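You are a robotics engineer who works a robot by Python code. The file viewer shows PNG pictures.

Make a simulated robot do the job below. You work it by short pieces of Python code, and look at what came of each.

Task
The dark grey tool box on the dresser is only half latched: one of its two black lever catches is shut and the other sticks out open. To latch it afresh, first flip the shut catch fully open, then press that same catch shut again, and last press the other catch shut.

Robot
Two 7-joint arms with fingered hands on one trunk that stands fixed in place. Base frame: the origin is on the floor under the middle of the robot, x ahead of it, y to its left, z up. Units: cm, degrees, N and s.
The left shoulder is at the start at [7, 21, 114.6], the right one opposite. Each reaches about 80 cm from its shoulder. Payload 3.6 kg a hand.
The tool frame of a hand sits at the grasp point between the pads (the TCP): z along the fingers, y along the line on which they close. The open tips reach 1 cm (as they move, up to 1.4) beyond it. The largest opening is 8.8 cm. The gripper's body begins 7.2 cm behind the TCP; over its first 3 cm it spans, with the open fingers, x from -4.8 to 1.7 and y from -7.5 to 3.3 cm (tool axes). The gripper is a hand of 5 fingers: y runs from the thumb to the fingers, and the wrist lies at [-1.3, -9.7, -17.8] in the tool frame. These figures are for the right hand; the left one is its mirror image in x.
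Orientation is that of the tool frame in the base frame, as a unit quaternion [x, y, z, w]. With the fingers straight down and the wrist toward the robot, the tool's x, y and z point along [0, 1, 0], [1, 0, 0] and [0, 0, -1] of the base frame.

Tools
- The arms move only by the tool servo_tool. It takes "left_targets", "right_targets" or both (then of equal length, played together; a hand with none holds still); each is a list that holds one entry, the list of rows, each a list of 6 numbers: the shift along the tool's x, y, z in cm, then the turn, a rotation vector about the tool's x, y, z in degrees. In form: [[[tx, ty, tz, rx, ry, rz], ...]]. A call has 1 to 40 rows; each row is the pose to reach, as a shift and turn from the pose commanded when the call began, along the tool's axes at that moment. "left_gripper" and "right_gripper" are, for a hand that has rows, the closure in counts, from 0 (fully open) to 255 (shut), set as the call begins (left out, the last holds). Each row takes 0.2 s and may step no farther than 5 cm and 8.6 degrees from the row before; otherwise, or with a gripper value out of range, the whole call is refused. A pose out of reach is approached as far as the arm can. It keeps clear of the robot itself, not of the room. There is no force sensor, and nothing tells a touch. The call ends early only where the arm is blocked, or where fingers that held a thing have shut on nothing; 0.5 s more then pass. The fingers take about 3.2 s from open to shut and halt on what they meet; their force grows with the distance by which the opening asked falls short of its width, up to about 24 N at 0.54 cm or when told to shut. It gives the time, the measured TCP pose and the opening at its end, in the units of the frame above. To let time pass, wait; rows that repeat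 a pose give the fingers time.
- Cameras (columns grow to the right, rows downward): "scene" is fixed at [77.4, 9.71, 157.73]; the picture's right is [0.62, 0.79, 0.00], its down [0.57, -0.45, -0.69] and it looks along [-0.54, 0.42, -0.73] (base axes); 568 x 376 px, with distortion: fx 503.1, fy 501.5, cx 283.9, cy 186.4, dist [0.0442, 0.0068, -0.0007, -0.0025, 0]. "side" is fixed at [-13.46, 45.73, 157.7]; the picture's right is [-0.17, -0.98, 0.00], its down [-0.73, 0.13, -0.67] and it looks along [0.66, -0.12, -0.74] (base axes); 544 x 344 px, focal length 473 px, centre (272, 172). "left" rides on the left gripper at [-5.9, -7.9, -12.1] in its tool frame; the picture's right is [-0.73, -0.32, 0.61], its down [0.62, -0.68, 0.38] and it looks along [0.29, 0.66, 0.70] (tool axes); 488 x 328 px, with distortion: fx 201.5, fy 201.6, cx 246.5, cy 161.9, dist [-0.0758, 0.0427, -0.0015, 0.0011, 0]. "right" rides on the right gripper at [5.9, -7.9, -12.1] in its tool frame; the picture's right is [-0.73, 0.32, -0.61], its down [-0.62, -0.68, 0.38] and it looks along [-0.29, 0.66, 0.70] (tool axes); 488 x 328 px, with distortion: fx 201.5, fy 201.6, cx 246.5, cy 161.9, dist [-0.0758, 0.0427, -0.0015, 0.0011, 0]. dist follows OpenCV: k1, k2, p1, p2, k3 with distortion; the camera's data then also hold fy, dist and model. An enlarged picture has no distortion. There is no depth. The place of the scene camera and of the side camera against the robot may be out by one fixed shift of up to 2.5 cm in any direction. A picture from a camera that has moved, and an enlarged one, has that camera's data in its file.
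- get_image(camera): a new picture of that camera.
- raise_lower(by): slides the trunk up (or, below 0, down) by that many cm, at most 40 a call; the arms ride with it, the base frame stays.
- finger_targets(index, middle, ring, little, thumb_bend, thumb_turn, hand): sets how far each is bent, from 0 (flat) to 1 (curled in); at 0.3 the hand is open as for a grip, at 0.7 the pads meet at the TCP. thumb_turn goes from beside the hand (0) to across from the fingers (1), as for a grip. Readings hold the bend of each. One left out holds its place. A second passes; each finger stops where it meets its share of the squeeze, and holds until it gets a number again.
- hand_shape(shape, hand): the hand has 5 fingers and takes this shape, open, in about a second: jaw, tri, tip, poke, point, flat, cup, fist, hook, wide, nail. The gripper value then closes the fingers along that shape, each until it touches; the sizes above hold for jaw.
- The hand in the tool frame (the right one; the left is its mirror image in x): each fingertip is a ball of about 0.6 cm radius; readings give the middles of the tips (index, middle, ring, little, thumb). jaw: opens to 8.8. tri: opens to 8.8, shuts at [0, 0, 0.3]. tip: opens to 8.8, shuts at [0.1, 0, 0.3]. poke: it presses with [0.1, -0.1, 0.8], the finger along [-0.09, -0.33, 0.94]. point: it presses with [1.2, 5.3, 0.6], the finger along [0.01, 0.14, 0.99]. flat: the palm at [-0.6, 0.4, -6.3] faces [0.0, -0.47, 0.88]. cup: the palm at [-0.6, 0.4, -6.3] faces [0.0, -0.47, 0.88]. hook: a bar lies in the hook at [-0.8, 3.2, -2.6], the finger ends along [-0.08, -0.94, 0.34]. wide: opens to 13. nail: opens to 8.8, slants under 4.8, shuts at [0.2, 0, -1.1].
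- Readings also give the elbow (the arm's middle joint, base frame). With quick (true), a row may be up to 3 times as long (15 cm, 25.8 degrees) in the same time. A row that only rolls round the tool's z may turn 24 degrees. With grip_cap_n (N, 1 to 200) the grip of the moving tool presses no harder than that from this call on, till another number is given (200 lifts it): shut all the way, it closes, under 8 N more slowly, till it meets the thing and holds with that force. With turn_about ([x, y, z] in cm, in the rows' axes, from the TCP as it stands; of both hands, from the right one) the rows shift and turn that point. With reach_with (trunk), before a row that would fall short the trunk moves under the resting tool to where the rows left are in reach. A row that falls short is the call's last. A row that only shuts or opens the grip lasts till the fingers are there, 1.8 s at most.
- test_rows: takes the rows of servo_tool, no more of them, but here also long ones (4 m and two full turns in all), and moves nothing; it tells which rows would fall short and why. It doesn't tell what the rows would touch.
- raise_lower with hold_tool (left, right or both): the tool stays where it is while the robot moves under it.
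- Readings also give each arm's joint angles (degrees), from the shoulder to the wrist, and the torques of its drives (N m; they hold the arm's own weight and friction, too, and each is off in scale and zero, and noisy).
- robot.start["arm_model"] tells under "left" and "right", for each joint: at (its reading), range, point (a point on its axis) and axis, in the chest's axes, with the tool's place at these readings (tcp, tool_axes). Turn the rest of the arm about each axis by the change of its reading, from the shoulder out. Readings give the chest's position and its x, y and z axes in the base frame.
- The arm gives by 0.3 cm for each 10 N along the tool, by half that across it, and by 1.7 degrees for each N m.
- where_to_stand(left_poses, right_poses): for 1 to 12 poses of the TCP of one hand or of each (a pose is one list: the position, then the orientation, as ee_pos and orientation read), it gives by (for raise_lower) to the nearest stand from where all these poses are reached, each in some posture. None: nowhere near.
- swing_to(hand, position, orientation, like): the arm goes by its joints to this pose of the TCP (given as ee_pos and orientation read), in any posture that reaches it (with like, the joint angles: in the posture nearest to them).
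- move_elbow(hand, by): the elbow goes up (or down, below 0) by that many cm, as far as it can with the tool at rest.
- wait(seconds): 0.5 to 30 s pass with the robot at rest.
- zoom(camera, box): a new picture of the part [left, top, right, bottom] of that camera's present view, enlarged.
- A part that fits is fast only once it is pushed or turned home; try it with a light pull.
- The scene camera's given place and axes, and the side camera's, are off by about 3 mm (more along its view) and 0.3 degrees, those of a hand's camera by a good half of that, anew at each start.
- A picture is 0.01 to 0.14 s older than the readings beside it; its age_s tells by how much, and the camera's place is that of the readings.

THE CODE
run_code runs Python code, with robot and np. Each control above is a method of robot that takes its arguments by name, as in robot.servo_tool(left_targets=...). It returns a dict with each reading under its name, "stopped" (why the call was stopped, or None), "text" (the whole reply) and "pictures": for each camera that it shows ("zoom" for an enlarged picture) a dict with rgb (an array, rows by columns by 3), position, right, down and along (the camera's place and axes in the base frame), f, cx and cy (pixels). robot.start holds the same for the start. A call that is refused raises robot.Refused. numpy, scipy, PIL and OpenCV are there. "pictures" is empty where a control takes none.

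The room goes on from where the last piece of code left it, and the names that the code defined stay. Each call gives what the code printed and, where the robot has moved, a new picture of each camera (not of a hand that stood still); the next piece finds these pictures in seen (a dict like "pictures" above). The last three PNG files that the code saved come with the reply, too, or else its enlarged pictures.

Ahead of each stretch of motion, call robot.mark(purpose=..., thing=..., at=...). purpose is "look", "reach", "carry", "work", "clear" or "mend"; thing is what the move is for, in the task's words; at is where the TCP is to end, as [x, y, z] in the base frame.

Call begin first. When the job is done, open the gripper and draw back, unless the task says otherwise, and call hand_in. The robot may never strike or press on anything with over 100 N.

Request:
begin()

```text
The code runs in /workdir/runs/start0.
clock: 0.0
left_ee_pos: [21.49, 64.58, 106.05]
left_orientation: [0.707, 0.707, -0.001, 0.0]
left_finger_gap: 8.77
left_shape: jaw
left_bend: [0.3, 0.3, 0.3, 0.3, 0.3, 0.97]
left_fingertips: [[-0.52, 4.94, 0.25], [0.92, 5.06, 0.3], [2.29, 5.02, -0.07], [3.58, 4.77, -1.7], [-0.02, -4.99, 0.08]]
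left_joint angles: [72.3, 130.9, -71.1, 92.0, 124.8, -65.5, -40.7]
left_joint torques: [-2.83, 4.27, 6.05, -0.97, 0.29, 0.39, 0.0]
left_elbow: [-10.1, 46.06, 121.02]
right_ee_pos: [43.83, 8.95, 109.54]
right_orientation: [0.707, 0.707, -0.001, 0.0]
right_finger_gap: 8.75
right_shape: jaw
right_bend: [0.3, 0.3, 0.3, 0.3, 0.3, 0.97]
right_fingertips: [[0.53, 4.83, 0.14], [-0.89, 4.99, 0.31], [-2.31, 4.93, 0.02], [-3.67, 4.78, -1.64], [-0.01, -5.02, 0.15]]
right_joint angles: [126.6, 6.1, -100.6, 104.6, -93.1, 79.7, -81.1]
right_joint torques: [13.65, 2.96, 4.87, -2.5, -0.45, 0.09, -0.08]
right_elbow: [32.07, -21.44, 132.55]
trunk travel left (down, up): [-68.2, 25.8]
chest position: [0.12, 0.24, 114.57]
chest axes: [[1.0, -0.0002, -0.0012], [0.0002, 1.0, -0.0021], [0.0012, 0.0021, 1.0]]
at 0 s; pictures: scene, right, left, side
```

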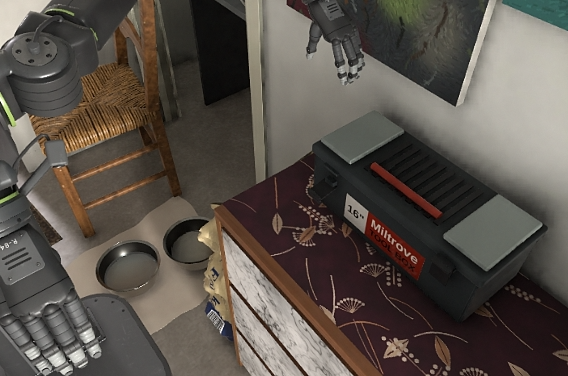

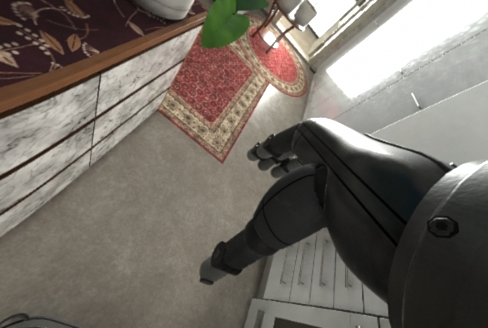

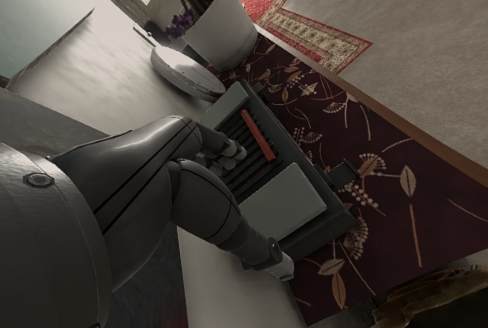

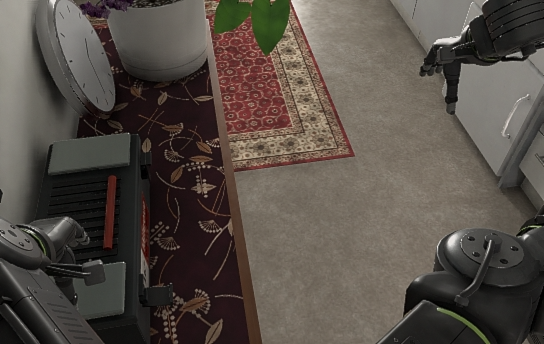

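```python
from PIL import Image
import cv2
print(robot.start.keys())
P0=robot.start['pictures']
for k,v in P0.items(): print(k,{a:b for a,b in v.items() if a!='rgb'})
def save(p,name,g=0.6):
    a=p['rgb'] if isinstance(p,dict) else p
    a=(255*(a/255.)**g).astype(np.uint8)
    Image.fromarray(a).save(name)
z1=robot.zoom(camera='scene',box=[295,150,375,220])['pictures']['zoom']
z2=robot.zoom(camera='scene',box=[405,235,485,305])['pictures']['zoom']
z3=robot.zoom(camera='side',box=[110,260,200,330])['pictures']['zoom']
save(z1,'z1.png');save(z2,'z2.png');save(z3,'z3.png')
print({a:b for a,b in z1.items() if a!='rgb'},z1['rgb'].shape)
print(robot.start['arm_model'])
```

```text
dict_keys(['stopped', 'text', 'clock', 'left_ee_pos', 'left_orientation', 'left_finger_gap', 'left_shape', 'left_bend', 'left_fingertips', 'left_joint angles', 'left_joint torques', 'left_elbow', 'right_ee_pos', 'right_orientation', 'right_finger_gap', 'right_shape', 'right_bend', 'right_fingertips', 'right_joint angles', 'right_joint torques', 'right_elbow', 'trunk travel left (down, up)', 'chest position', 'chest axes', 'pictures', 'arm_model'])
scene {'position': array([ 77.4 ,   9.71, 157.73]), 'right': array([0.6179, 0.7863, 0.    ]), 'down': array([ 0.5713, -0.449 , -0.687 ]), 'along': array([-0.5402,  0.4245, -0.7266]), 'f': 503.1, 'cx': 283.9, 'cy': 186.4, 'fy': 501.5, 'dist': array([ 0.0442,  0.0068, -0.0007, -0.0025,  0.    ]), 'model': 'radial', 'age_s': 0.105}
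right {'position': array([ 35.94,  14.65, 121.66]), 'right': array([ 0.3225, -0.7262,  0.607 ]), 'down': array([-0.6819, -0.6231, -0.3831]), 'along': array([ 0.6564, -0.2904, -0.6963]), 'f': 201.5, 'cx': 246.5, 'cy': 161.9, 'fy': 201.6, 'dist': array([-0.0758,  0.0427, -0.0015,  0.0011,  0.    ]), 'model': 'radial', 'age_s': 0.041}
left {'position': array([ 13.58,  58.6 , 118.16]), 'right': array([-0.3219, -0.7275, -0.606 ]), 'down': array([-0.6823,  0.622 , -0.3842]), 'along': array([ 0.6564,  0.2898, -0.6965]), 'f': 201.5, 'cx': 246.5, 'cy': 161.9, 'fy': 201.6, 'dist': array([-0.0758,  0.0427, -0.0015,  0.0011,  0.    ]), 'model': 'radial', 'age_s': 0.034}
side {'position': array([-13.46,  45.73, 157.7 ]), 'right': array([-0.1733, -0.9849,  0.    ]), 'down': array([-0.7269,  0.1279, -0.6747]), 'along': array([ 0.6645, -0.1169, -0.7381]), 'f': 472.6, 'cx': 272.0, 'cy': 172.0, 'age_s': 0.069}
{'position': array([ 77.4 ,   9.71, 157.73]), 'right': array([0.6179, 0.7863, 0.    ]), 'down': array([ 0.5713, -0.449 , -0.687 ]), 'along': array([-0.5402,  0.4245, -0.7266]), 'f': 2698.4, 'cx': 9.7, 'cy': 195.5, 'age_s': 0.105} (377, 568, 3)
{'left': {'at': [72.3, 130.94, -71.05, 92.02, 124.84, -65.5, -40.65], 'range': [[-66.0, 170.0], [-23.0, 147.0], [-147.0, 147.0], [2.0, 144.0], [-164.0, 164.0], [-81.0, 81.0], [-172.0, 172.0]], 'point': [[6.87, 13.99, 0.05], [6.87, 20.78, 0.07], [1.12, 27.73, 1.91], [-10.02, 45.75, 6.48], [-4.3, 53.53, 7.88], [11.56, 65.27, 9.61], [14.88, 65.28, 5.22]], 'axis': [[0.0, -1.0, -0.0021], [0.3029, -0.002, 0.953], [0.6245, -0.755, -0.2001], [-0.0527, 0.2149, -0.9752], [-0.8008, -0.5926, -0.0873], [0.5198, -0.7599, 0.3903], [-0.6029, -0.0026, 0.7978]], 'slides': [False, False, False, False, False, False, False], 'tcp': [21.27, 64.06, -8.16], 'tool_axes':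 [[-0.0001, 1.0, 0.0032], [1.0, 0.0001, 0.0013], [0.0013, 0.0032, -1.0]]}, 'right': {'at': [126.63, 6.09, -100.62, 104.64, -93.14, 79.67, -81.05], 'range': [[-66.0, 170.0], [-23.0, 147.0], [-147.0, 147.0], [2.0, 144.0], [-164.0, 164.0], [-81.0, 81.0], [-172.0, 172.0]], 'point': [[6.87, -14.48, -0.01], [6.87, -21.27, -0.02], [14.2, -22.26, 5.44], [31.89, -21.72, 17.96], [34.15, -12.24, 17.42], [33.87, 7.03, 12.85], [37.19, 7.05, 8.46]], 'axis': [[0.0, -1.0, -0.0021], [0.5976, 0.0017, -0.8018], [0.7973, -0.1074, 0.594], [-0.5716, 0.1816, 0.8002], [-0.014, 0.9729, -0.2308], [-0.7879, -0.1529, -0.5966], [0.6032, 0.0038, -0.7976]], 'slides': [False, False, False, False, False, False, False], 'tcp': [43.59, 8.37, -4.91], 'tool_axes': [[-0.0002, 1.0, 0.0047], [1.0, 0.0002, 0.0017], [0.0017, 0.0047, -1.0]]}}
at 0 s; pictures: z1.png, z2.png, z3.png
```

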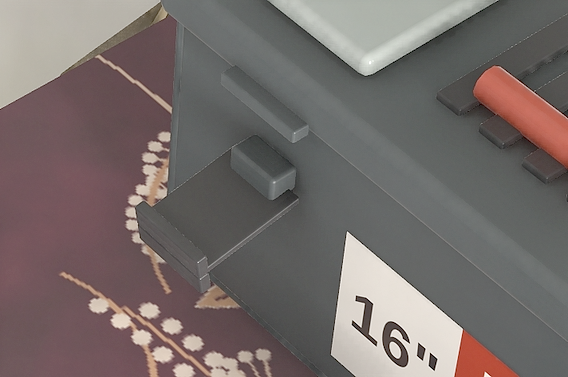

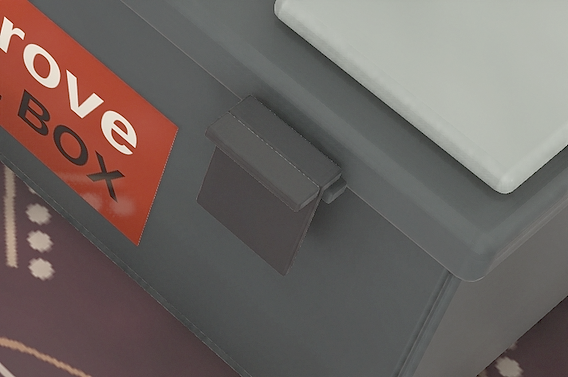

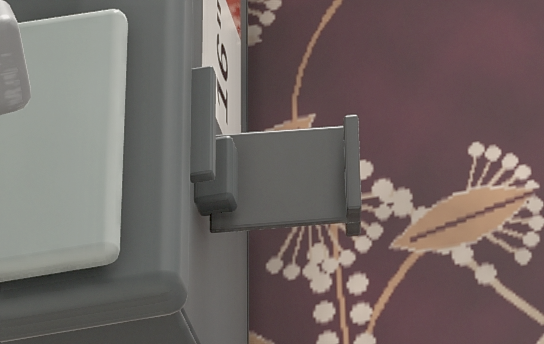

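```python
z4=robot.zoom(camera='side',box=[110,130,190,185])['pictures']['zoom']
z5=robot.zoom(camera='left',box=[305,140,385,205])['pictures']['zoom']
z6=robot.zoom(camera='left',box=[220,60,300,120])['pictures']['zoom']
save(z4,'z4.png');save(z5,'z5.png',0.5);save(z6,'z6.png',0.5)
for z in (z1,z2,z3,z4,z5,z6): print({a:b for a,b in z.items() if a in('f','cx','cy')},z['rgb'].shape)
```

```text
{'f': 2698.4, 'cx': 9.7, 'cy': 195.5} (377, 568, 3)
{'f': 2704.6, 'cx': -579.0, 'cy': -261.3} (377, 568, 3)
{'f': 2322.3, 'cx': 847.0, 'cy': -432.5} (344, 544, 3)
{'f': 2955.7, 'cx': 1035.1, 'cy': 262.7} (344, 544, 3)
{'f': 988.8, 'cx': -249.6, 'cy': 109.2} (327, 488, 3)
{'f': 1069.5, 'cx': 171.2, 'cy': 550.2} (327, 488, 3)
at 0 s; pictures: z4.png, z5.png, z6.png
```

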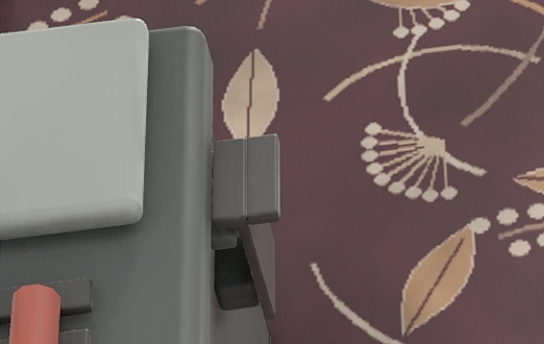

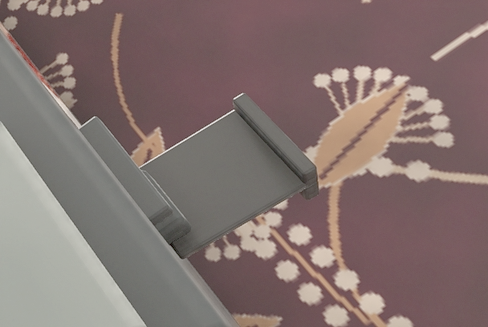

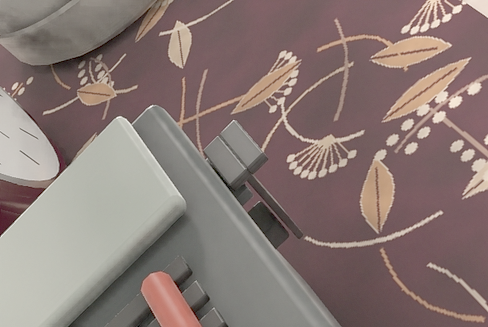

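```python
np.set_printoptions(precision=2,suppress=True)
def ray(p,uv):
    u,v=uv
    if 'dist' in p and p['dist'] is not None:
        K=np.array([[p['f'],0,p['cx']],[0,p.get('fy',p['f']),p['cy']],[0,0,1]])
        x,y=cv2.undistortPoints(np.array([[[u,v]]],float),K,np.array(p['dist']))[0,0]
    else:
        x=(u-p['cx'])/p['f'];y=(v-p['cy'])/p['f']
    d=p['along']+x*p['right']+y*p['down']
    return np.array(p['position'],float),d/np.linalg.norm(d)
def tri(obs):
    A=np.zeros((3,3));b=np.zeros(3);R=[]
    for p,uv in obs:
        o,d=ray(p,uv);M=np.eye(3)-np.outer(d,d);A+=M;b+=M@o;R.append((o,M))
    X=np.linalg.solve(A,b)
    return X,[round(float(np.linalg.norm(M@(X-o))),2) for o,M in R]
def proj(p,X):
    X=np.atleast_2d(X)-p['position']
    x=X@p['right']/(X@p['along']);y=X@p['down']/(X@p['along'])
    if 'dist' in p:
        k1,k2,p1,p2,k3=p['dist'];r2=x*x+y*y;s=1+k1*r2+k2*r2*r2
        x,y=x*s+2*p1*x*y+p2*(r2+2*x*x),y*s+p1*(r2+2*y*y)+2*p2*x*y
    return np.c_[p['cx']+p['f']*x,p['cy']+p.get('fy',p['f'])*y]
pts={'hookA-':[(z1,(140,203)),(z3,(354,205)),(z5,(310,171))],
'hookA+':[(z1,(203,259)),(z3,(351,117)),(z5,(239,97))],
'ledgeA+':[(z1,(294,133)),(z3,(213,68)),(z5,(96,118))],
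'tabB-':[(z2,(207,131)),(z4,(279,213)),(z6,(266,156))],
'tabB+':[(z2,(297,205)),(z4,(278,135)),(z6,(235,121))],
'lidplateB':[(z2,(503,187)),(z4,(143,20)),(z6,(121,118))],
'lidplateB-':[(z2,(277,8)),(z4,(140,208)),(z6,(184,203))],
}
for k,o in pts.items(): print(k,tri(o[:2]),tri(o),tri([o[0],o[2]]))
s1=robot.zoom(camera='scene',box=[200,90,568,376])['pictures']['zoom']
s2=robot.zoom(camera='side',box=[0,100,300,344])['pictures']['zoom']
s3=robot.zoom(camera='left',box=[200,40,460,260])['pictures']['zoom']
save(s1,'z1.png');save(s2,'z2.png');save(s3,'z3.png')
```

```text
hookA- (array([26.32, 55.9 , 84.6 ]), [0.1, 0.1]) (array([26.6 , 55.89, 84.83]), [0.1, 0.41, 0.49]) (array([26.83, 55.84, 85.18]), [0.22, 0.22])
hookA+ (array([29.8 , 55.94, 84.48]), [0.13, 0.13]) (array([30.08, 55.9 , 84.77]), [0.06, 0.46, 0.49]) (array([30.31, 55.86, 85.13]), [0.19, 0.19])
ledgeA+ (array([29.96, 59.86, 88.7 ]), [0.12, 0.12]) (array([30.22, 59.8 , 89.01]), [0.05, 0.45, 0.48]) (array([30.46, 59.73, 89.34]), [0.19, 0.19])
tabB- (array([54.4 , 58.29, 89.35]), [0.06, 0.06]) (array([54.46, 58.29, 89.56]), [0.07, 0.24, 0.28]) (array([54.55, 58.29, 89.7 ]), [0.15, 0.15])
tabB+ (array([57.87, 58.28, 89.44]), [0.05, 0.05]) (array([57.92, 58.29, 89.67]), [0.1, 0.25, 0.32]) (array([58.02, 58.29, 89.81]), [0.19, 0.19])
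lidplateB (array([61.78, 62.15, 91.5 ]), [0.06, 0.06]) (array([61.81, 62.16, 91.74]), [0.21, 0.16, 0.31]) (array([61.88, 62.11, 91.84]), [0.24, 0.24])
lidplateB- (array([53.37, 62.14, 91.35]), [0.05, 0.05]) (array([53.41, 62.13, 91.53]), [0.06, 0.19, 0.22]) (array([53.49, 62.12, 91.64]), [0.12, 0.12])
at 0 s; pictures: z1.png, z2.png, z3.png
```

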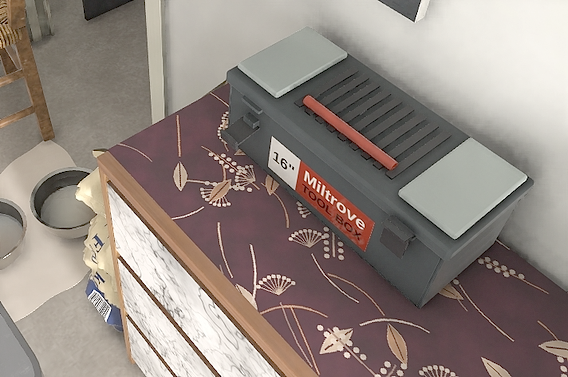

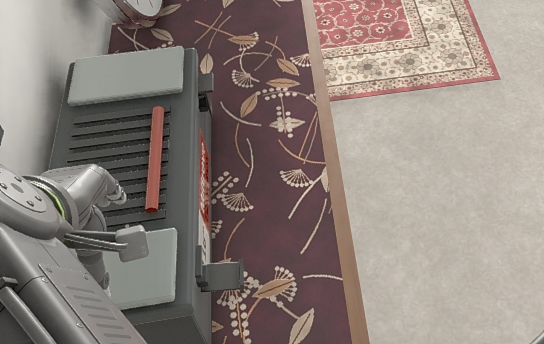

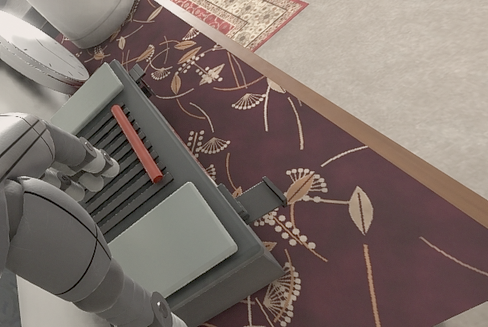

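```python
from scipy.spatial.transform import Rotation as Rot
from scipy.optimize import least_squares
S=robot.start
def tips(r,h):
    R=Rot.from_quat(r[h+'_orientation']).as_matrix()
    return np.array(r[h+'_ee_pos'])+np.array(r[h+'_fingertips'])@R.T
def res(s):
    out=[]
    for k,o in pts.items():
        X=tri(o[:2])[0]+s
        oo,d=ray(*o[2]);out+=list(np.cross(X-oo,d))
    return out
r=least_squares(res,[0,0,0]);print(r.x,np.abs(r.fun).max())
sh=r.x
def draw(p,X,name,shift=(0,0,0),g=0.6,rad=0.6):
    a=(255*(p['rgb']/255.)**g).astype(np.uint8).copy()
    X=np.atleast_2d(X)-np.array(shift)
    for x,uv in zip(X,proj(p,X)):
        rr=p['f']*rad/((x-p['position'])@p['along'])
        cv2.circle(a,(int(round(uv[0])),int(round(uv[1]))),max(1,int(rr)),(255,0,0),1)
    Image.fromarray(a).save(name)
f1=robot.zoom(camera='scene',box=[290,30,380,90])['pictures']['zoom']
f2=robot.zoom(camera='side',box=[400,45,500,120])['pictures']['zoom']
f3=robot.zoom(camera='left',box=[170,120,320,300])['pictures']['zoom']
draw(f1,tips(S,'left'),'z1.png',sh);draw(f2,tips(S,'right'),'z2.png',sh);draw(f3,tips(S,'left'),'z3.png')
```

```text
[ 0.94  0.12 -0.03] 0.11680844760672215
at 0 s; pictures: z1.png, z2.png, z3.png
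```

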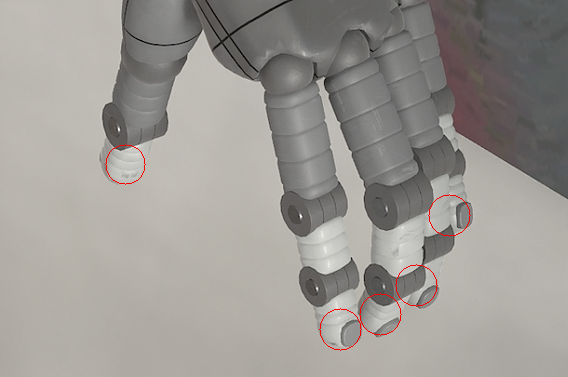

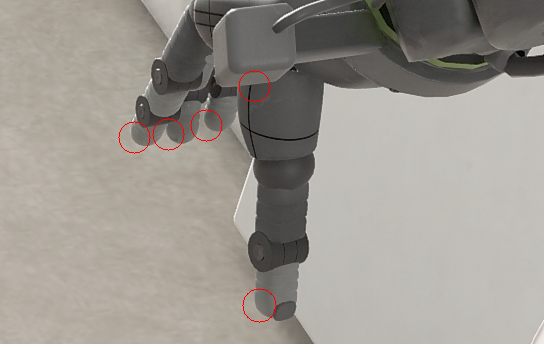

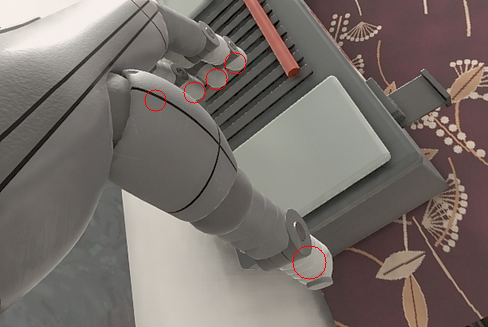

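```python
q={'B plate low -':[(z2,(197,201)),(z4,(273,317))],
'B junction -':[(z2,(229,111)),(z4,(246,216))],
'B junction +':[(z2,(320,186)),(z4,(246,138))],
'B hook in -':[(z2,(250,95)),(z4,(213,219))],
'B hook in +':[(z2,(341,168)),(z4,(214,141))],
'A plate root +':[(z1,(298,195)),(z3,(216,135))],
'A plate/hook -':[(z1,(152,207)),(z3,(346,217))],
'A tab low +':[(z1,(204,292)),(z3,(353,145))],
'A tab low -':[(z1,(139,236)),(z3,(360,234))],
'A block out top +':[(z1,(274,178)),(z3,(234,137))],
'A block out top -':[(z1,(232,147)),(z3,(234,194))],
'A ledge out top -':[(z1,(222,75)),(z3,(214,170))],
'lid corner +':[(z2,(478,262)),(z4,(200,30))],
}
for k,o in q.items():
    X,e=tri(o);print(k,X+sh,e)
def onz(p,uv,z,s=sh):
    o,d=ray(p,uv);o=o+s;return o+d*(z-o[2])/d[2]
# cloth points
for k,o in {'fan':[(s1,(277,291)),(s2,(306,182))],'leaf':[(s1,(180,177)),(s2,(302,327))],'flower':[(s1,(338,341)),(s2,(288,124))]}.items():
    X,e=tri(o);print(k,X+sh,e)
a=robot.zoom(camera='scene',box=[418,250,468,288])['pictures']['zoom']
b=robot.zoom(camera='scene',box=[300,160,350,208])['pictures']['zoom']
c=robot.zoom(camera='left',box=[240,72,280,102])['pictures']['zoom']
save(a,'z1.png',.5);save(b,'z2.png',.5);save(c,'z3.png',.5)
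```

```text
B plate low - [55.33 59.48 84.52] [0.05, 0.05]
B junction - [55.3  59.43 89.42] [0.08, 0.08]
B junction + [58.81 59.43 89.45] [0.07, 0.07]
B hook in - [55.31 60.43 89.43] [0.05, 0.05]
B hook in + [58.8  60.43 89.49] [0.05, 0.05]
A plate root + [30.7  60.7  84.75] [0.17, 0.17]
A plate/hook - [27.25 56.49 83.96] [0.22, 0.22]
A tab low + [30.74 56.27 82.49] [0.11, 0.11]
A tab low - [27.18 56.12 82.62] [0.1, 0.1]
A block out top + [30.04 59.96 85.58] [0.21, 0.21]
A block out top - [27.86 59.9  85.54] [0.15, 0.15]
A ledge out top - [27.06 59.91 88.69] [0.12, 0.12]
lid corner + [63.54 60.72 90.  ] [0.08, 0.08]
fan [48.63 47.89 74.32] [0.8, 0.8]
leaf [24.91 49.91 75.47] [0.08, 0.08]
flower [59.43 49.15 75.49] [0.24, 0.24]
at 0 s; pictures: z1.png, z2.png, z3.png
```

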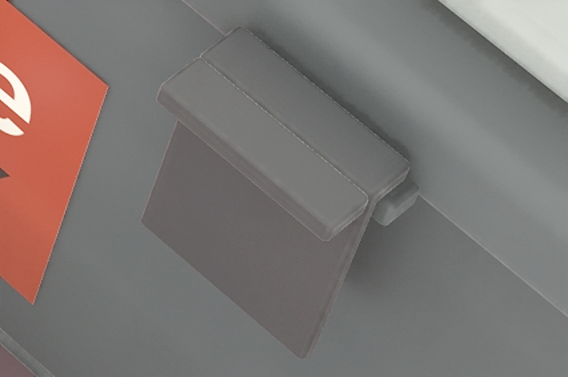

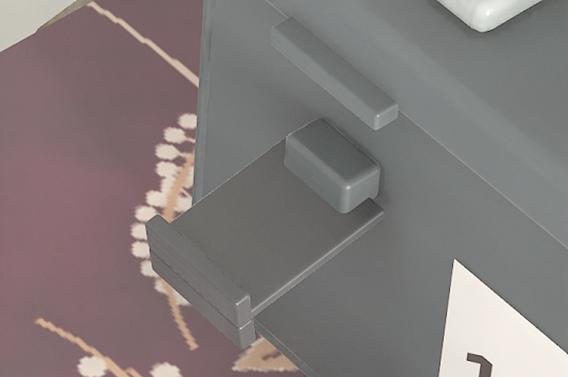

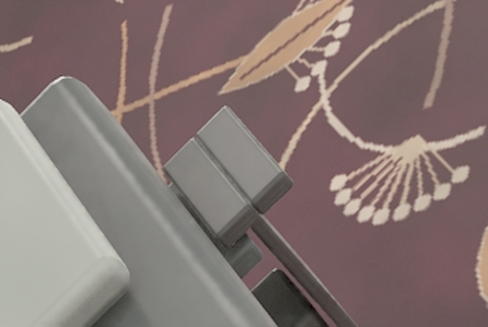

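```python
robot.mark(purpose='reach',thing='the shut catch of the tool box',at=[56,52,91])
r=robot.hand_shape(shape='point',hand='left')
print(r['text'])
f1=robot.zoom(camera='scene',box=[270,0,400,95])['pictures']['zoom']
f2=robot.zoom(camera='side',box=[20,200,130,290])['pictures']['zoom']
f3=robot.zoom(camera='left',box=[130,90,320,260])['pictures']['zoom']
draw(f1,tips(r,'left'),'z1.png',sh);draw(f2,tips(r,'left'),'z2.png',sh);draw(f3,tips(r,'left'),'z3.png')
print(onz(s1,(97,157),75.5),onz(s1,(300,376),75.5),onz(s2,(355,343),75.5),onz(s2,(312,0),75.5), onz(s1,(420,307),75.5))
```

```text
clock: 1.6
left_ee_pos: [21.46, 64.54, 106.05]
left_orientation: [0.707, 0.707, -0.001, 0.0]
left_finger_gap: 0.02
left_shape: point
left_bend: [0.26, 0.96, 0.98, 0.96, 0.98, 0.62]
left_fingertips: [[-1.23, 5.55, -0.04], [0.77, -0.72, -4.23], [2.11, -0.85, -4.95], [3.21, -0.88, -5.12], [-1.5, 2.69, -2.24]]
left_joint angles: [72.3, 131.0, -71.0, 92.1, 124.9, -65.5, -40.6]
left_joint torques: [-2.83, 4.38, 6.1, -0.98, 0.26, 0.36, 0.0]
left_elbow: [-10.1, 46.06, 121.02]
right_ee_pos: [43.82, 8.92, 109.58]
right_orientation: [0.707, 0.707, -0.001, 0.0]
right_finger_gap: 8.75
right_shape: jaw
right_bend: [0.3, 0.3, 0.3, 0.3, 0.3, 0.97]
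right_fingertips: [[0.53, 4.83, 0.14], [-0.89, 4.99, 0.31], [-2.31, 4.93, 0.02], [-3.67, 4.78, -1.64], [-0.01, -5.02, 0.15]]
right_joint angles: [126.7, 6.1, -100.6, 104.6, -93.0, 79.7, -81.2]
right_joint torques: [13.6, 2.99, 4.81, -2.57, -0.43, 0.11, -0.07]
right_elbow: [32.03, -21.51, 132.69]
trunk travel left (down, up): [-68.2, 25.8]
chest position: [0.12, 0.24, 114.57]
chest axes: [[1.0, 0.0, -0.0011], [0.0, 1.0, -0.0021], [0.0011, 0.0021, 1.0]]
[13.24 41.88 75.5 ] [59.76 42.21 75.5 ] [21.63 43.47 75.5 ] [90.15 41.88 75.5 ] [63.01 61.75 75.5 ]
at 2 s; pictures: scene, left, side, z1.png, z2.png, z3.png
```

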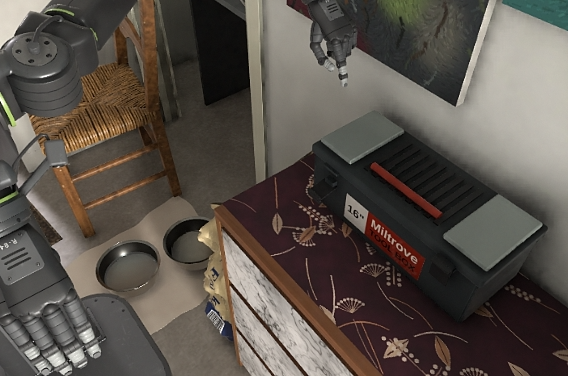

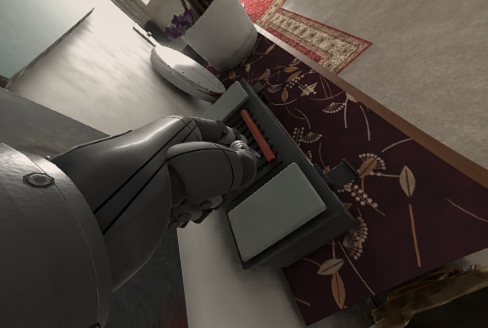

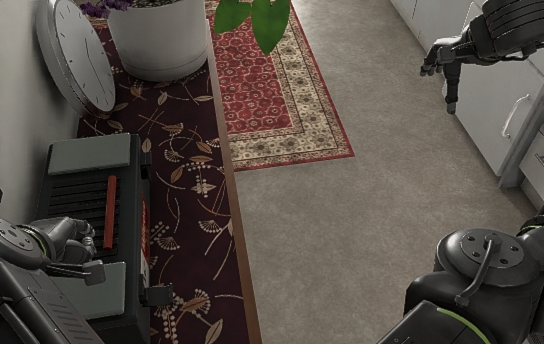

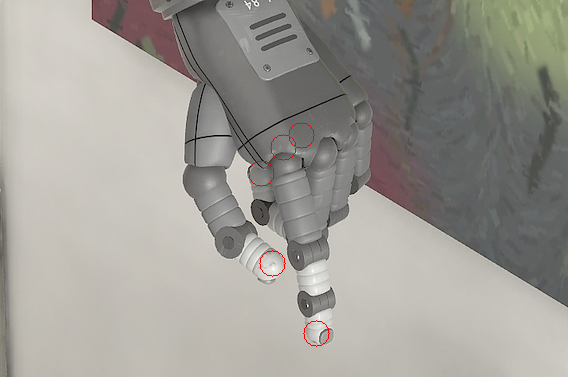

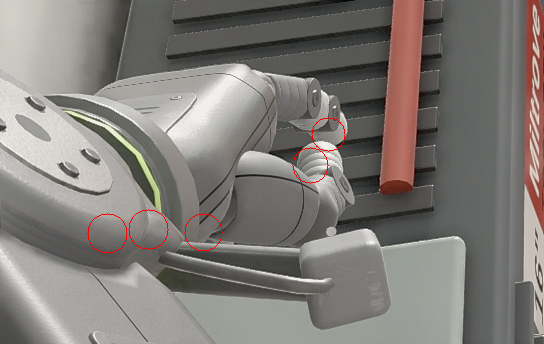

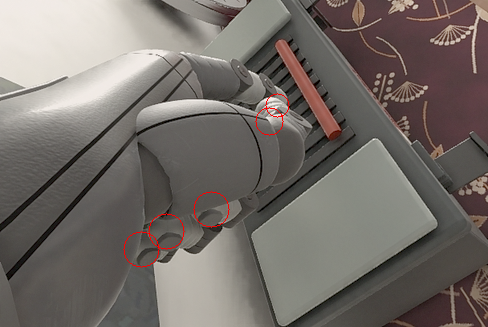

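```python
from scipy.spatial.transform import Slerp
def ori(psi,phi):
    p,f=np.radians([psi,phi])
    z=np.array([np.cos(f)*np.cos(p),np.cos(f)*np.sin(p),-np.sin(f)])
    y=np.array([np.sin(f)*np.cos(p),np.sin(f)*np.sin(p),np.cos(f)])
    return np.c_[np.cross(y,z),y,z]
last=r
cmdP=np.array(r['left_ee_pos'],float);cmdR=Rot.from_quat(r['left_orientation']).as_matrix()
TIP=np.array(r['left_fingertips'][0])
def rows_of(poses):
    out=[]
    for t,R in poses:
        p=np.array(t)-R@TIP
        out.append([float(v) for v in np.r_[cmdR.T@(p-cmdP),Rot.from_matrix(cmdR.T@R).as_rotvec(degrees=True)]])
    return out
def go(poses,**kw):
    global cmdP,cmdR,last
    last=robot.servo_tool(left_targets=[rows_of(poses)],**kw)
    t,R=poses[-1];cmdP=np.array(t)-R@TIP;cmdR=R
    Rm=Rot.from_quat(last['left_orientation']).as_matrix()
    print('stopped',last['stopped'],'clock',last['clock'],'tip aim',np.array(t),'tip',tips(last,'left')[0],'tcp err',np.array(last['left_ee_pos'])-cmdP,'rot err',Rot.from_matrix(Rm@cmdR.T).as_rotvec(degrees=True))
    print('bend',last['left_bend'],last['left_fingertips'][0],'q',last['left_joint angles'],'tau',last['left_joint torques'],'elbow',last['left_elbow'],'chest',last['chest position'])
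    return last
def ease(s): return s*s*(3-2*s)
def bez(P,s):
    P=[np.array(p,float) for p in P]
    while len(P)>1: P=[a+(b-a)*s for a,b in zip(P[:-1],P[1:])]
    return P[0]
def path(ctrl,R1,n,start=None):
    t0,R0=start if start else (cmdP+cmdR@TIP,cmdR)
    sl=Slerp([0,1],Rot.from_matrix([R0,R1]))
    return [(bez([t0]+list(ctrl),ease(i/n)),sl(ease(i/n)).as_matrix()) for i in range(1,n+1)]
XB,XA=57.07,29.0
R1=ori(65,67)
app=path([[42,58,104],[XB,58.5,98],[XB,59.0,91.5]],R1,16)
print(robot.test_rows(left_targets=[rows_of(app)])['text'])
rest=[([XB,59,90],R1),([XB,56,85],R1),([XB,54,84],ori(65,60)),([XB,56.5,81],ori(65,50)),([XB,55,86],ori(65,50)),([XB,58,89],ori(65,50)),([XB,54,88],ori(65,50)),([XA,54,81],ori(65,50)),([XA,56.5,81],ori(65,50)),([XA,58,89],ori(65,50))]
print(robot.test_rows(left_targets=[rows_of(app+rest)])['text'])
```

```text
every row is in reach
left fingertips at the last pose, as now bent (base frame): [[57.0, 58.8, 91.7], [52.1, 53.0, 93.2], [50.7, 53.2, 93.7], [49.7, 53.5, 93.9], [55.8, 55.6, 92.6]]
left hand would fall short: row 21, 22, 23, 24, 25, 26 (row 21: joint 3, 6 at its end (1 is at the shoulder); short by 3.6 cm and 0.0 degrees; another posture of the arm reaches the last pose; with reach_with the robot looks for a place from which the rows are in reach)
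left fingertips at the last pose, as now bent (base frame): [[28.9, 57.8, 89.2], [24.0, 51.9, 88.4], [22.5, 51.9, 88.8], [21.5, 52.3, 88.9], [27.7, 54.5, 89.0]]
at 2 s; pictures: scene, side
```

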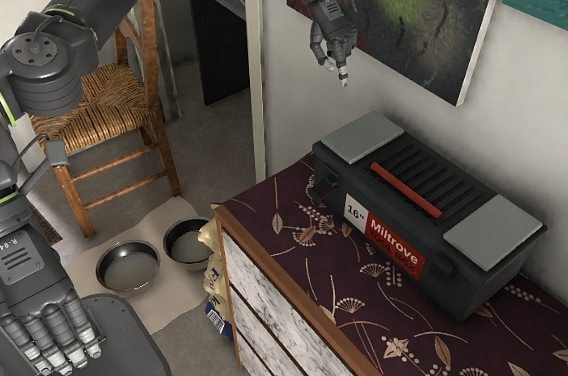

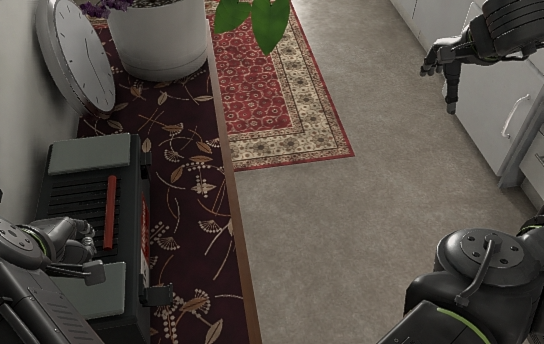

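```python
TIP0=TIP.copy()
def conv(poses,tipnew):
    return [(np.array(t)-R@tipnew+R@TIP,R) for t,R in poses]
TF=np.array([-1.3,8.6,-2.0])
for psi,phi1,phi2 in [(65,67,78),(55,70,78),(75,72,80),(60,75,72),(50,70,70)]:
    Ra=ori(psi,phi1);Rb=ori(psi,phi2)
    ap=path([[42,58,104],[XB,58.5,98],[XB,59.0,91.5]],Ra,16)
    rest=[([XB,59,90],Ra),([XB,56,85],Ra)]+conv([([XB,54,84],Rb),([XB,56.5,81],Rb),([XB,55,86],Rb),([XB,58,89],Rb),([XB,54,88],Rb),([43,52,84],Rb),([XA,54,81],Rb),([XA,56.5,81],Rb),([XA,58,89],Rb)],TF)
    print(psi,phi1,phi2,robot.test_rows(left_targets=[rows_of(ap+rest)])['text'].split('\n')[0])
AM=robot.start['arm_model']['left']
def fk(qq,chest=np.array([0.12,0.24,114.57])):
    R=np.eye(3);t=np.zeros(3);pts_=[];ax=[]
    for i in range(7):
        a=np.array(AM['axis'][i]);a/=np.linalg.norm(a);p=np.array(AM['point'][i])
        pts_.append(R@p+t+chest);ax.append(R@a)
        Ri=Rot.from_rotvec(a*np.radians(qq[i]-AM['at'][i])).as_matrix()
        t=t+R@(p-Ri@p);R=R@Ri
    return R@np.array(AM['tcp'])+t+chest,R@np.array(AM['tool_axes']).T,np.array(pts_),np.array(ax)
def ik(q,p,R):
    q=np.array(q,float)
    for _ in range(60):
        pp,RR,P,A=fk(q)
        e=np.r_[p-pp,30*Rot.from_matrix(R@RR.T).as_rotvec()]
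        if np.linalg.norm(e)<0.01:break
        e=e*min(1,2/np.linalg.norm(e))
        J=np.r_[np.cross(A,pp-P).T,30*A.T]
        q+=np.degrees(J.T@np.linalg.solve(J@J.T+np.eye(6),e))
    return q
Ra=ori(60,72);Rb=ori(60,78)
ap=path([[42,58,104],[XB,58.5,98],[XB,59.0,91.5]],Ra,16)
rest=[([XB,59,90],Ra),([XB,56,85],Ra)]+conv([([XB,54,84],Rb),([XB,56.5,81],Rb),([XB,55,86],Rb),([XB,58,89],Rb),([XB,54,88],Rb),([43,52,84],Rb),([XA,54,81],Rb),([XA,56.5,81],Rb),([XA,58,89],Rb)],TF)
qq=np.array(AM['at'])
for t,R in ap+rest:
    qq=ik(qq,np.array(t)-R@TIP,R);P=fk(qq)[2];print(np.array(t),qq.round(0),P[3],P[5])
```

```text
65 67 78 left hand would fall short: row 24, 25 (row 24: joint 3, 6 at its end (1 is at the shoulder); short by 2.5 cm and 1.0 degrees; another posture of the arm reaches the last pose; with reach_with the robot looks for a place from which the rows are in reach)
55 70 78 every row is in reach
75 72 80 left hand would fall short: row 24, 25, 26, 27 (row 24: joint 3, 6 at its end (1 is at the shoulder); short by 5.0 cm and 0.0 degrees; another posture of the arm reaches the last pose; with reach_with the robot looks for a place from which the rows are in reach)
60 75 72 left hand would fall short: row 24, 25 (row 24: joint 3, 6 at its end (1 is at the shoulder); short by 4.9 cm and 0.0 degrees; another posture of the arm reaches the last pose; with reach_with the robot looks for a place from which the rows are in reach)
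50 70 70 every row is in reach
[ 27.52  63.13 106.01] [ 72. 130. -72.  92. 124. -64. -40.] [ -9.64  46.17 121.02] [ 12.21  65.44 123.72]
[ 28.94  62.66 105.79] [ 71. 130. -71.  95. 123. -61. -35.] [ -9.45  46.22 121.32] [ 13.42  64.37 123.38]
[ 31.15  61.98 105.41] [ 69. 130. -71.  99. 120. -55. -28.] [ -8.94  46.39 121.88] [ 15.32  62.75 122.78]
[ 33.98  61.22 104.83] [ 65. 128. -70. 103. 115. -48. -18.] [ -7.87  46.77 122.77] [ 17.83  60.74 121.92]
[ 37.26  60.48 104.04] [ 59. 126. -67. 107. 108. -41.  -4.] [ -6.03  47.35 123.97] [ 20.84  58.51 120.76]
[ 40.78  59.83 103.04] [ 50. 123. -62. 109.  95. -35.  15.] [ -3.33  48.12 125.08] [ 24.21  56.18 119.32]
[ 44.32  59.32 101.83] [ 43. 118. -57. 110.  78. -36.  37.] [ -0.26  49.25 124.67] [ 27.76  53.87 117.61]
[ 47.66  58.98 100.45] [ 41. 110. -53. 110.  63. -43.  53.] [  2.78  50.61 122.15] [ 31.31  51.69 115.7 ]
[50.61 58.78 98.95] [ 40. 101. -50. 108.  52. -52.  64.] [  5.91  51.53 118.85] [ 34.65  49.69 113.64]
[53.02 58.71 97.41] [ 40.  93. -48. 105.  43. -60.  70.] [  8.88  51.77 115.49] [ 37.63  47.93 111.55]
[54.83 58.72 95.9 ] [ 41.  86. -47. 102.  36. -66.  75.] [ 11.44  51.45 112.57] [ 40.11  46.43 109.51]
[56.02 58.79 94.5 ] [ 41.  80. -48.  99.  30. -70.  79.] [ 13.45  50.85 110.33] [ 42.04  45.2  107.64]
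[56.7  58.87 93.28] [ 42.  76. -48.  97.  26. -74.  82.] [ 14.89  50.22 108.73] [ 43.41  44.22 106.02]
[56.99 58.94 92.33] [ 42.  73. -49.  95.  23. -76.  85.] [ 15.83  49.71 107.66] [ 44.29  43.53 104.77]
[57.06 58.98 91.72] [ 42.  71. -49.  94.  21. -77.  86.] [ 16.36  49.38 107.03] [ 44.77  43.1  103.96]
[57.07 59.   91.5 ] [ 42.  71. -49.  94.  20. -78.  87.] [ 16.52  49.27 106.83] [ 44.92  42.95 103.67]
[57.07 59.   90.  ] [ 40.  70. -50.  93.  19. -76.  88.] [ 16.61  49.09 106.3 ] [ 44.93  42.95 102.17]
[57.07 56.   85.  ] [ 37.  65. -52.  92.  13. -77.  94.] [ 17.54  47.86 103.77] [44.93 39.95 97.17]
[55.72 51.8  81.45] [ 35.  63. -53.  95.  17. -80.  96.] [ 17.76  47.24 102.54] [44.27 36.95 95.64]
[55.72 54.3  78.45] [ 33.  62. -54.  88.  15. -73.  97.] [ 17.55  47.01 101.88] [44.27 39.45 92.64]
[55.72 52.8  83.45] [ 36.  65. -52.  96.  19. -80.  95.] [ 17.39  47.86 103.63] [44.27 37.95 97.64]
[55.72 55.8  86.45] [ 38.  69. -50.  96.  23. -78.  90.] [ 16.53  48.88 105.54] [ 44.27  40.95 100.64]
[55.72 51.8  85.45] [ 38.  65. -51.  99.  20. -84.  94.] [ 17.54  48.   104.13] [44.27 36.95 99.64]
[41.65 49.8  81.45] [ 19.  84. -57. 124.  15. -84. 119.] [ 10.41  51.26 109.74] [30.2  34.95 95.64]
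[27.65 51.8  78.45] [  4.  98. -73. 134.  -5. -78. 147.] [  7.73  51.78 116.41] [16.2  36.95 92.64]
[27.65 54.3  78.45] [  4. 101. -73. 131.  -5. -72. 149.] [  7.62  51.67 117.81] [16.2  39.45 92.64]
[27.65 55.8  86.45] [  7. 119. -72. 140.   0. -64. 150.] [  6.46  49.27 126.95] [ 16.2   40.95 100.63]
at 2 s; pictures: scene, side
```

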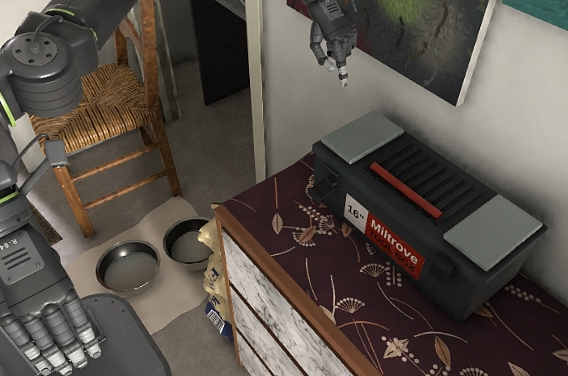

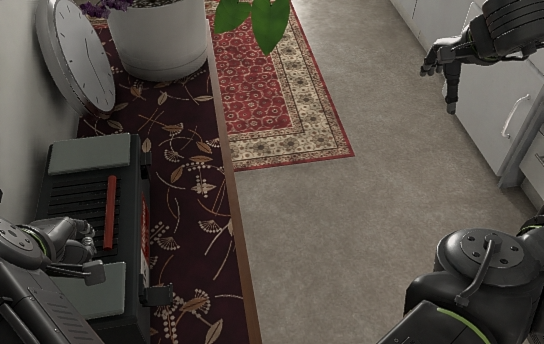

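```python
R1=ori(55,73)
app=path([[42,58,104],[XB,58.5,98],[XB,59.0,91.5]],R1,16)
robot.mark(purpose='reach',thing='the shut catch of the tool box',at=[float(v) for v in app[-1][0]-R1@TIP])
go(app)
def look(boxs=[395,222,495,298],boxd=[110,115,205,190],boxl=[230,110,350,200],mark=True):
    global a,b,c
    a=robot.zoom(camera='scene',box=boxs)['pictures']['zoom']
    b=robot.zoom(camera='side',box=boxd)['pictures']['zoom']
    c=robot.zoom(camera='left',box=boxl)['pictures']['zoom']
    t=tips(last,'left')[:1]
    if mark: draw(a,t,'z1.png',sh,.55);draw(b,t,'z2.png',sh,.55);draw(c,t,'z3.png',g=.5)
    else: save(a,'z1.png',.55);save(b,'z2.png',.55);save(c,'z3.png',.5)
look()
```

```text
stopped None clock 6.0 tip aim [57.07 59.   91.5 ] tip [56.75 58.67 91.62] tcp err [-0.11 -0.07  0.24] rot err [ 0.28 -0.26 -0.08]
bend [0.29, 1.0, 1.0, 1.0, 0.98, 0.87] [-1.21, 5.2, 0.01] q [40.1, 74.8, -48.7, 96.5, 23.1, -72.5, 85.0] tau [8.17, 9.37, 6.16, 1.4, -0.49, -0.01, 0.02] elbow [14.83, 50.02, 108.05] chest [0.28, 0.22, 114.54]
at 6 s; pictures: scene, left, side, z1.png, z2.png, z3.png
```

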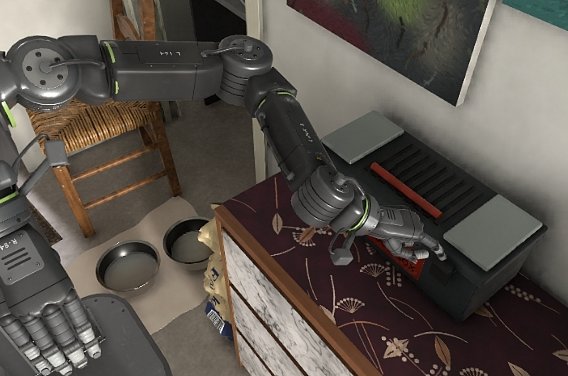

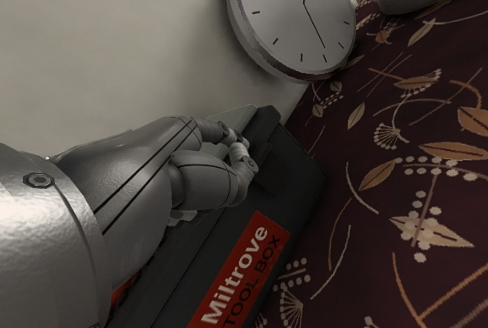

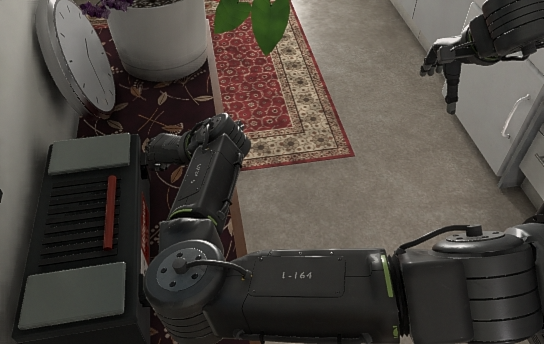

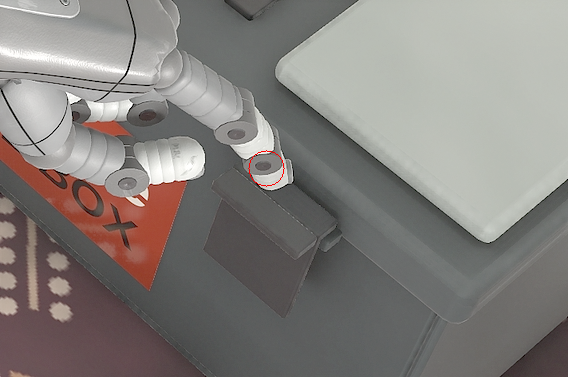

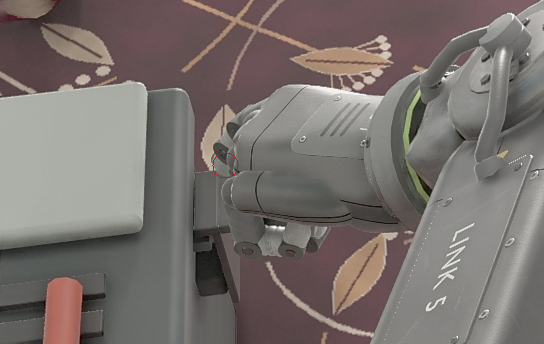

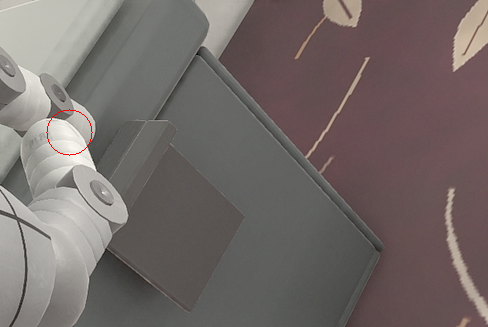

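```python
TIP=np.array(last['left_fingertips'][0])
M=np.array([[58.81,58.4,89.43],[58.81,59.43,89.45],[58.81,59.45,84.52],[55.33,59.48,84.52]])
print(proj(c,M))
def shifted(p):
    p=dict(p);p['position']=p['position']+sh;return p
for k,o in {'tab+':[(shifted(z2),(297,205)),(shifted(z4),(278,135)),(c,(170,121))],'low+':[(shifted(z2),(283,274)),(c,(245,218))],'low-':[(shifted(z2),(197,201)),(shifted(z4),(273,317)),(c,(194,311))]}.items(): print(k,tri(o))
print(tri([(shifted(a),(271,172)),(shifted(b),(226,163))]))
draw(c,M,'z3.png',g=.5,rad=.05)
```

```text
[[168.09 120.18]
 [145.24 119.63]
 [243.37 214.46]
 [189.7  308.33]]
tab+ (array([58.82, 58.4 , 89.39]), [0.06, 0.05, 0.02])
low+ (array([58.79, 59.63, 84.31]), [0.07, 0.07])
low- (array([55.34, 59.47, 84.45]), [0.1, 0.03, 0.09])
(array([56.93, 58.66, 91.59]), [0.04, 0.04])
at 6 s; pictures: z3.png
```

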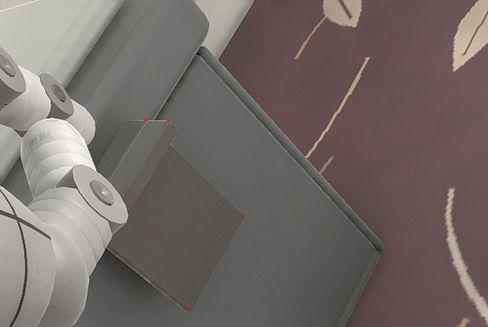

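```python
H=np.array([60.15,85.03])
off=np.array([0.0,0.05,-0.18])
def cp(x,th,u,v):
    t=np.radians(th)
    return np.array([x,H[0]+u*np.cos(t)-v*np.sin(t),H[1]+u*np.sin(t)+v*np.cos(t)])
ps=[[XB-0.1,58.9,91.0],[XB,59.1,90.5],[XB,59.15,90.1],[XB,59.15,89.8]]
ps+=[cp(XB,th,-1.0+0.6*np.radians(th),4.58) for th in (1,4,8,12,17,22,27,32)]
ps=[(np.array(p)+off,R1) for p in ps]
robot.mark(purpose='work',thing='flip the shut catch fully open',at=[float(v) for v in ps[-1][0]-R1@TIP])
go(ps)
look()
```

```text
stopped None clock 8.9 tip aim [57.07 57.21 88.38] tip [57.13 56.94 88.74] tcp err [ 0.06 -0.25  0.32] rot err [ 0.41 -0.29 -0.22]
bend [0.29, 1.0, 1.0, 1.0, 0.98, 0.87] [-1.21, 5.2, 0.01] q [37.8, 71.9, -49.8, 96.2, 19.0, -72.6, 88.5] tau [6.36, 8.78, 4.49, -0.28, -0.2, -0.53, 0.03] elbow [15.48, 49.28, 106.55] chest [0.2, 0.07, 114.62]
at 9 s; pictures: scene, left, side, z1.png, z2.png, z3.png
```

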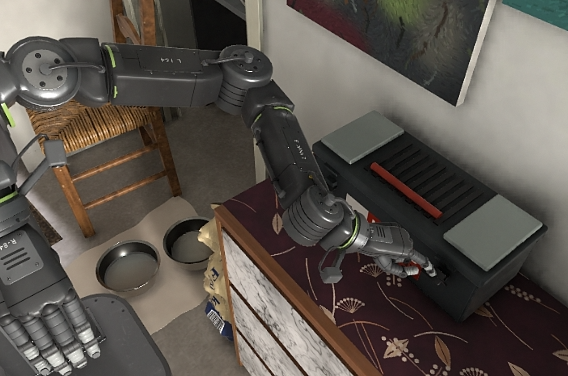

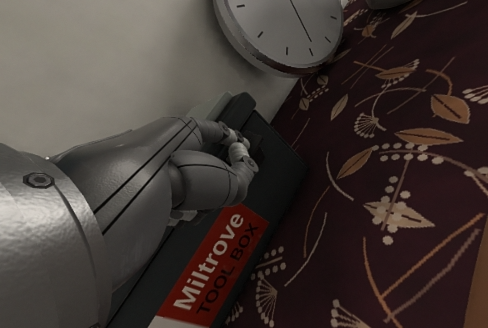

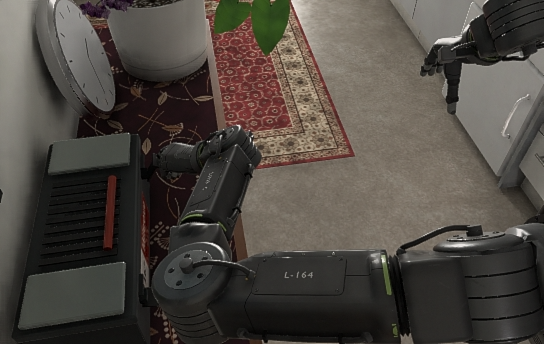

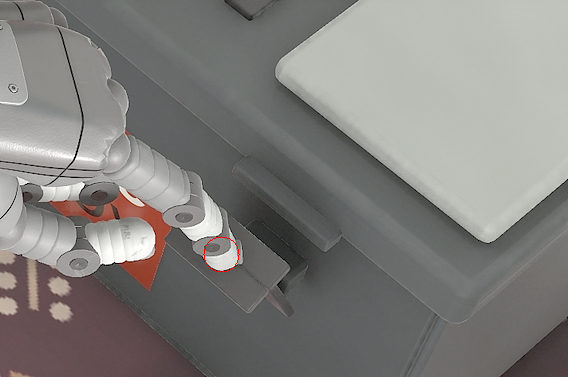

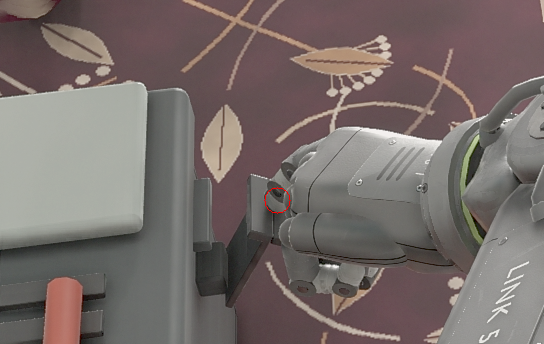

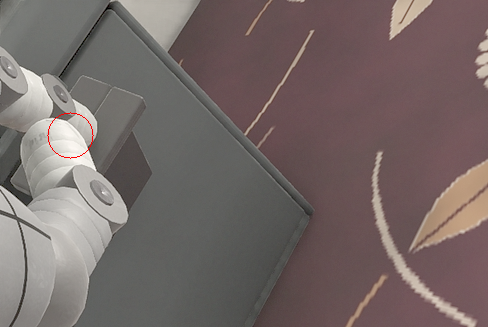

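```python
def ang(X,u,v):
    return np.degrees(np.arctan2(-(X[1]-H[0]),X[2]-H[1])-np.arctan2(-u,v)),np.hypot(X[1]-H[0],X[2]-H[1])-np.hypot(u,v)
X,e=tri([(shifted(a),(289,266)),(shifted(b),(250,176)),(c,(80,77))]);print(X,e,ang(X,0.28,4.4))
X,e=tri([(shifted(a),(247,312)),(c,(141,97))]);print(X,e,ang(X,-1.75,4.4))
ps=[cp(XB,th,-1.0+0.6*np.radians(th),4.58+0.12*min(1,(th-32)/40)) for th in (36,42,49,56,63,70,77,84,91,97,102,105)]
ps=[(np.array(p)+off,R1) for p in ps]
robot.mark(purpose='work',thing='flip the shut catch fully open',at=[float(v) for v in ps[-1][0]-R1@TIP])
go(ps)
look(boxs=[380,240,480,316],boxd=[120,120,215,195])
```

```text
[58.88 58.15 88.87] [0.09, 0.11, 0.1] (np.float64(31.155049872720507), np.float64(-0.07958946765192998))
[58.94 56.36 87.97] [0.07, 0.07] (np.float64(30.54122282506729), np.float64(0.06535669815433387))
stopped None clock 12.0 tip aim [57.07 55.63 83.73] tip [57.04 55.49 83.85] tcp err [-0.03 -0.24  0.11] rot err [ 0.1  -0.07 -0.18]
bend [0.3, 1.0, 1.0, 1.0, 0.98, 0.87] [-1.14, 5.29, 0.04] q [36.4, 68.0, -54.2, 93.5, 14.3, -71.0, 93.8] tau [8.3, 10.81, 5.85, -0.42, -0.87, -0.64, 0.08] elbow [16.61, 48.52, 104.77] chest [0.24, 0.08, 114.61]
at 12 s; pictures: scene, left, side, z1.png, z2.png, z3.png
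```

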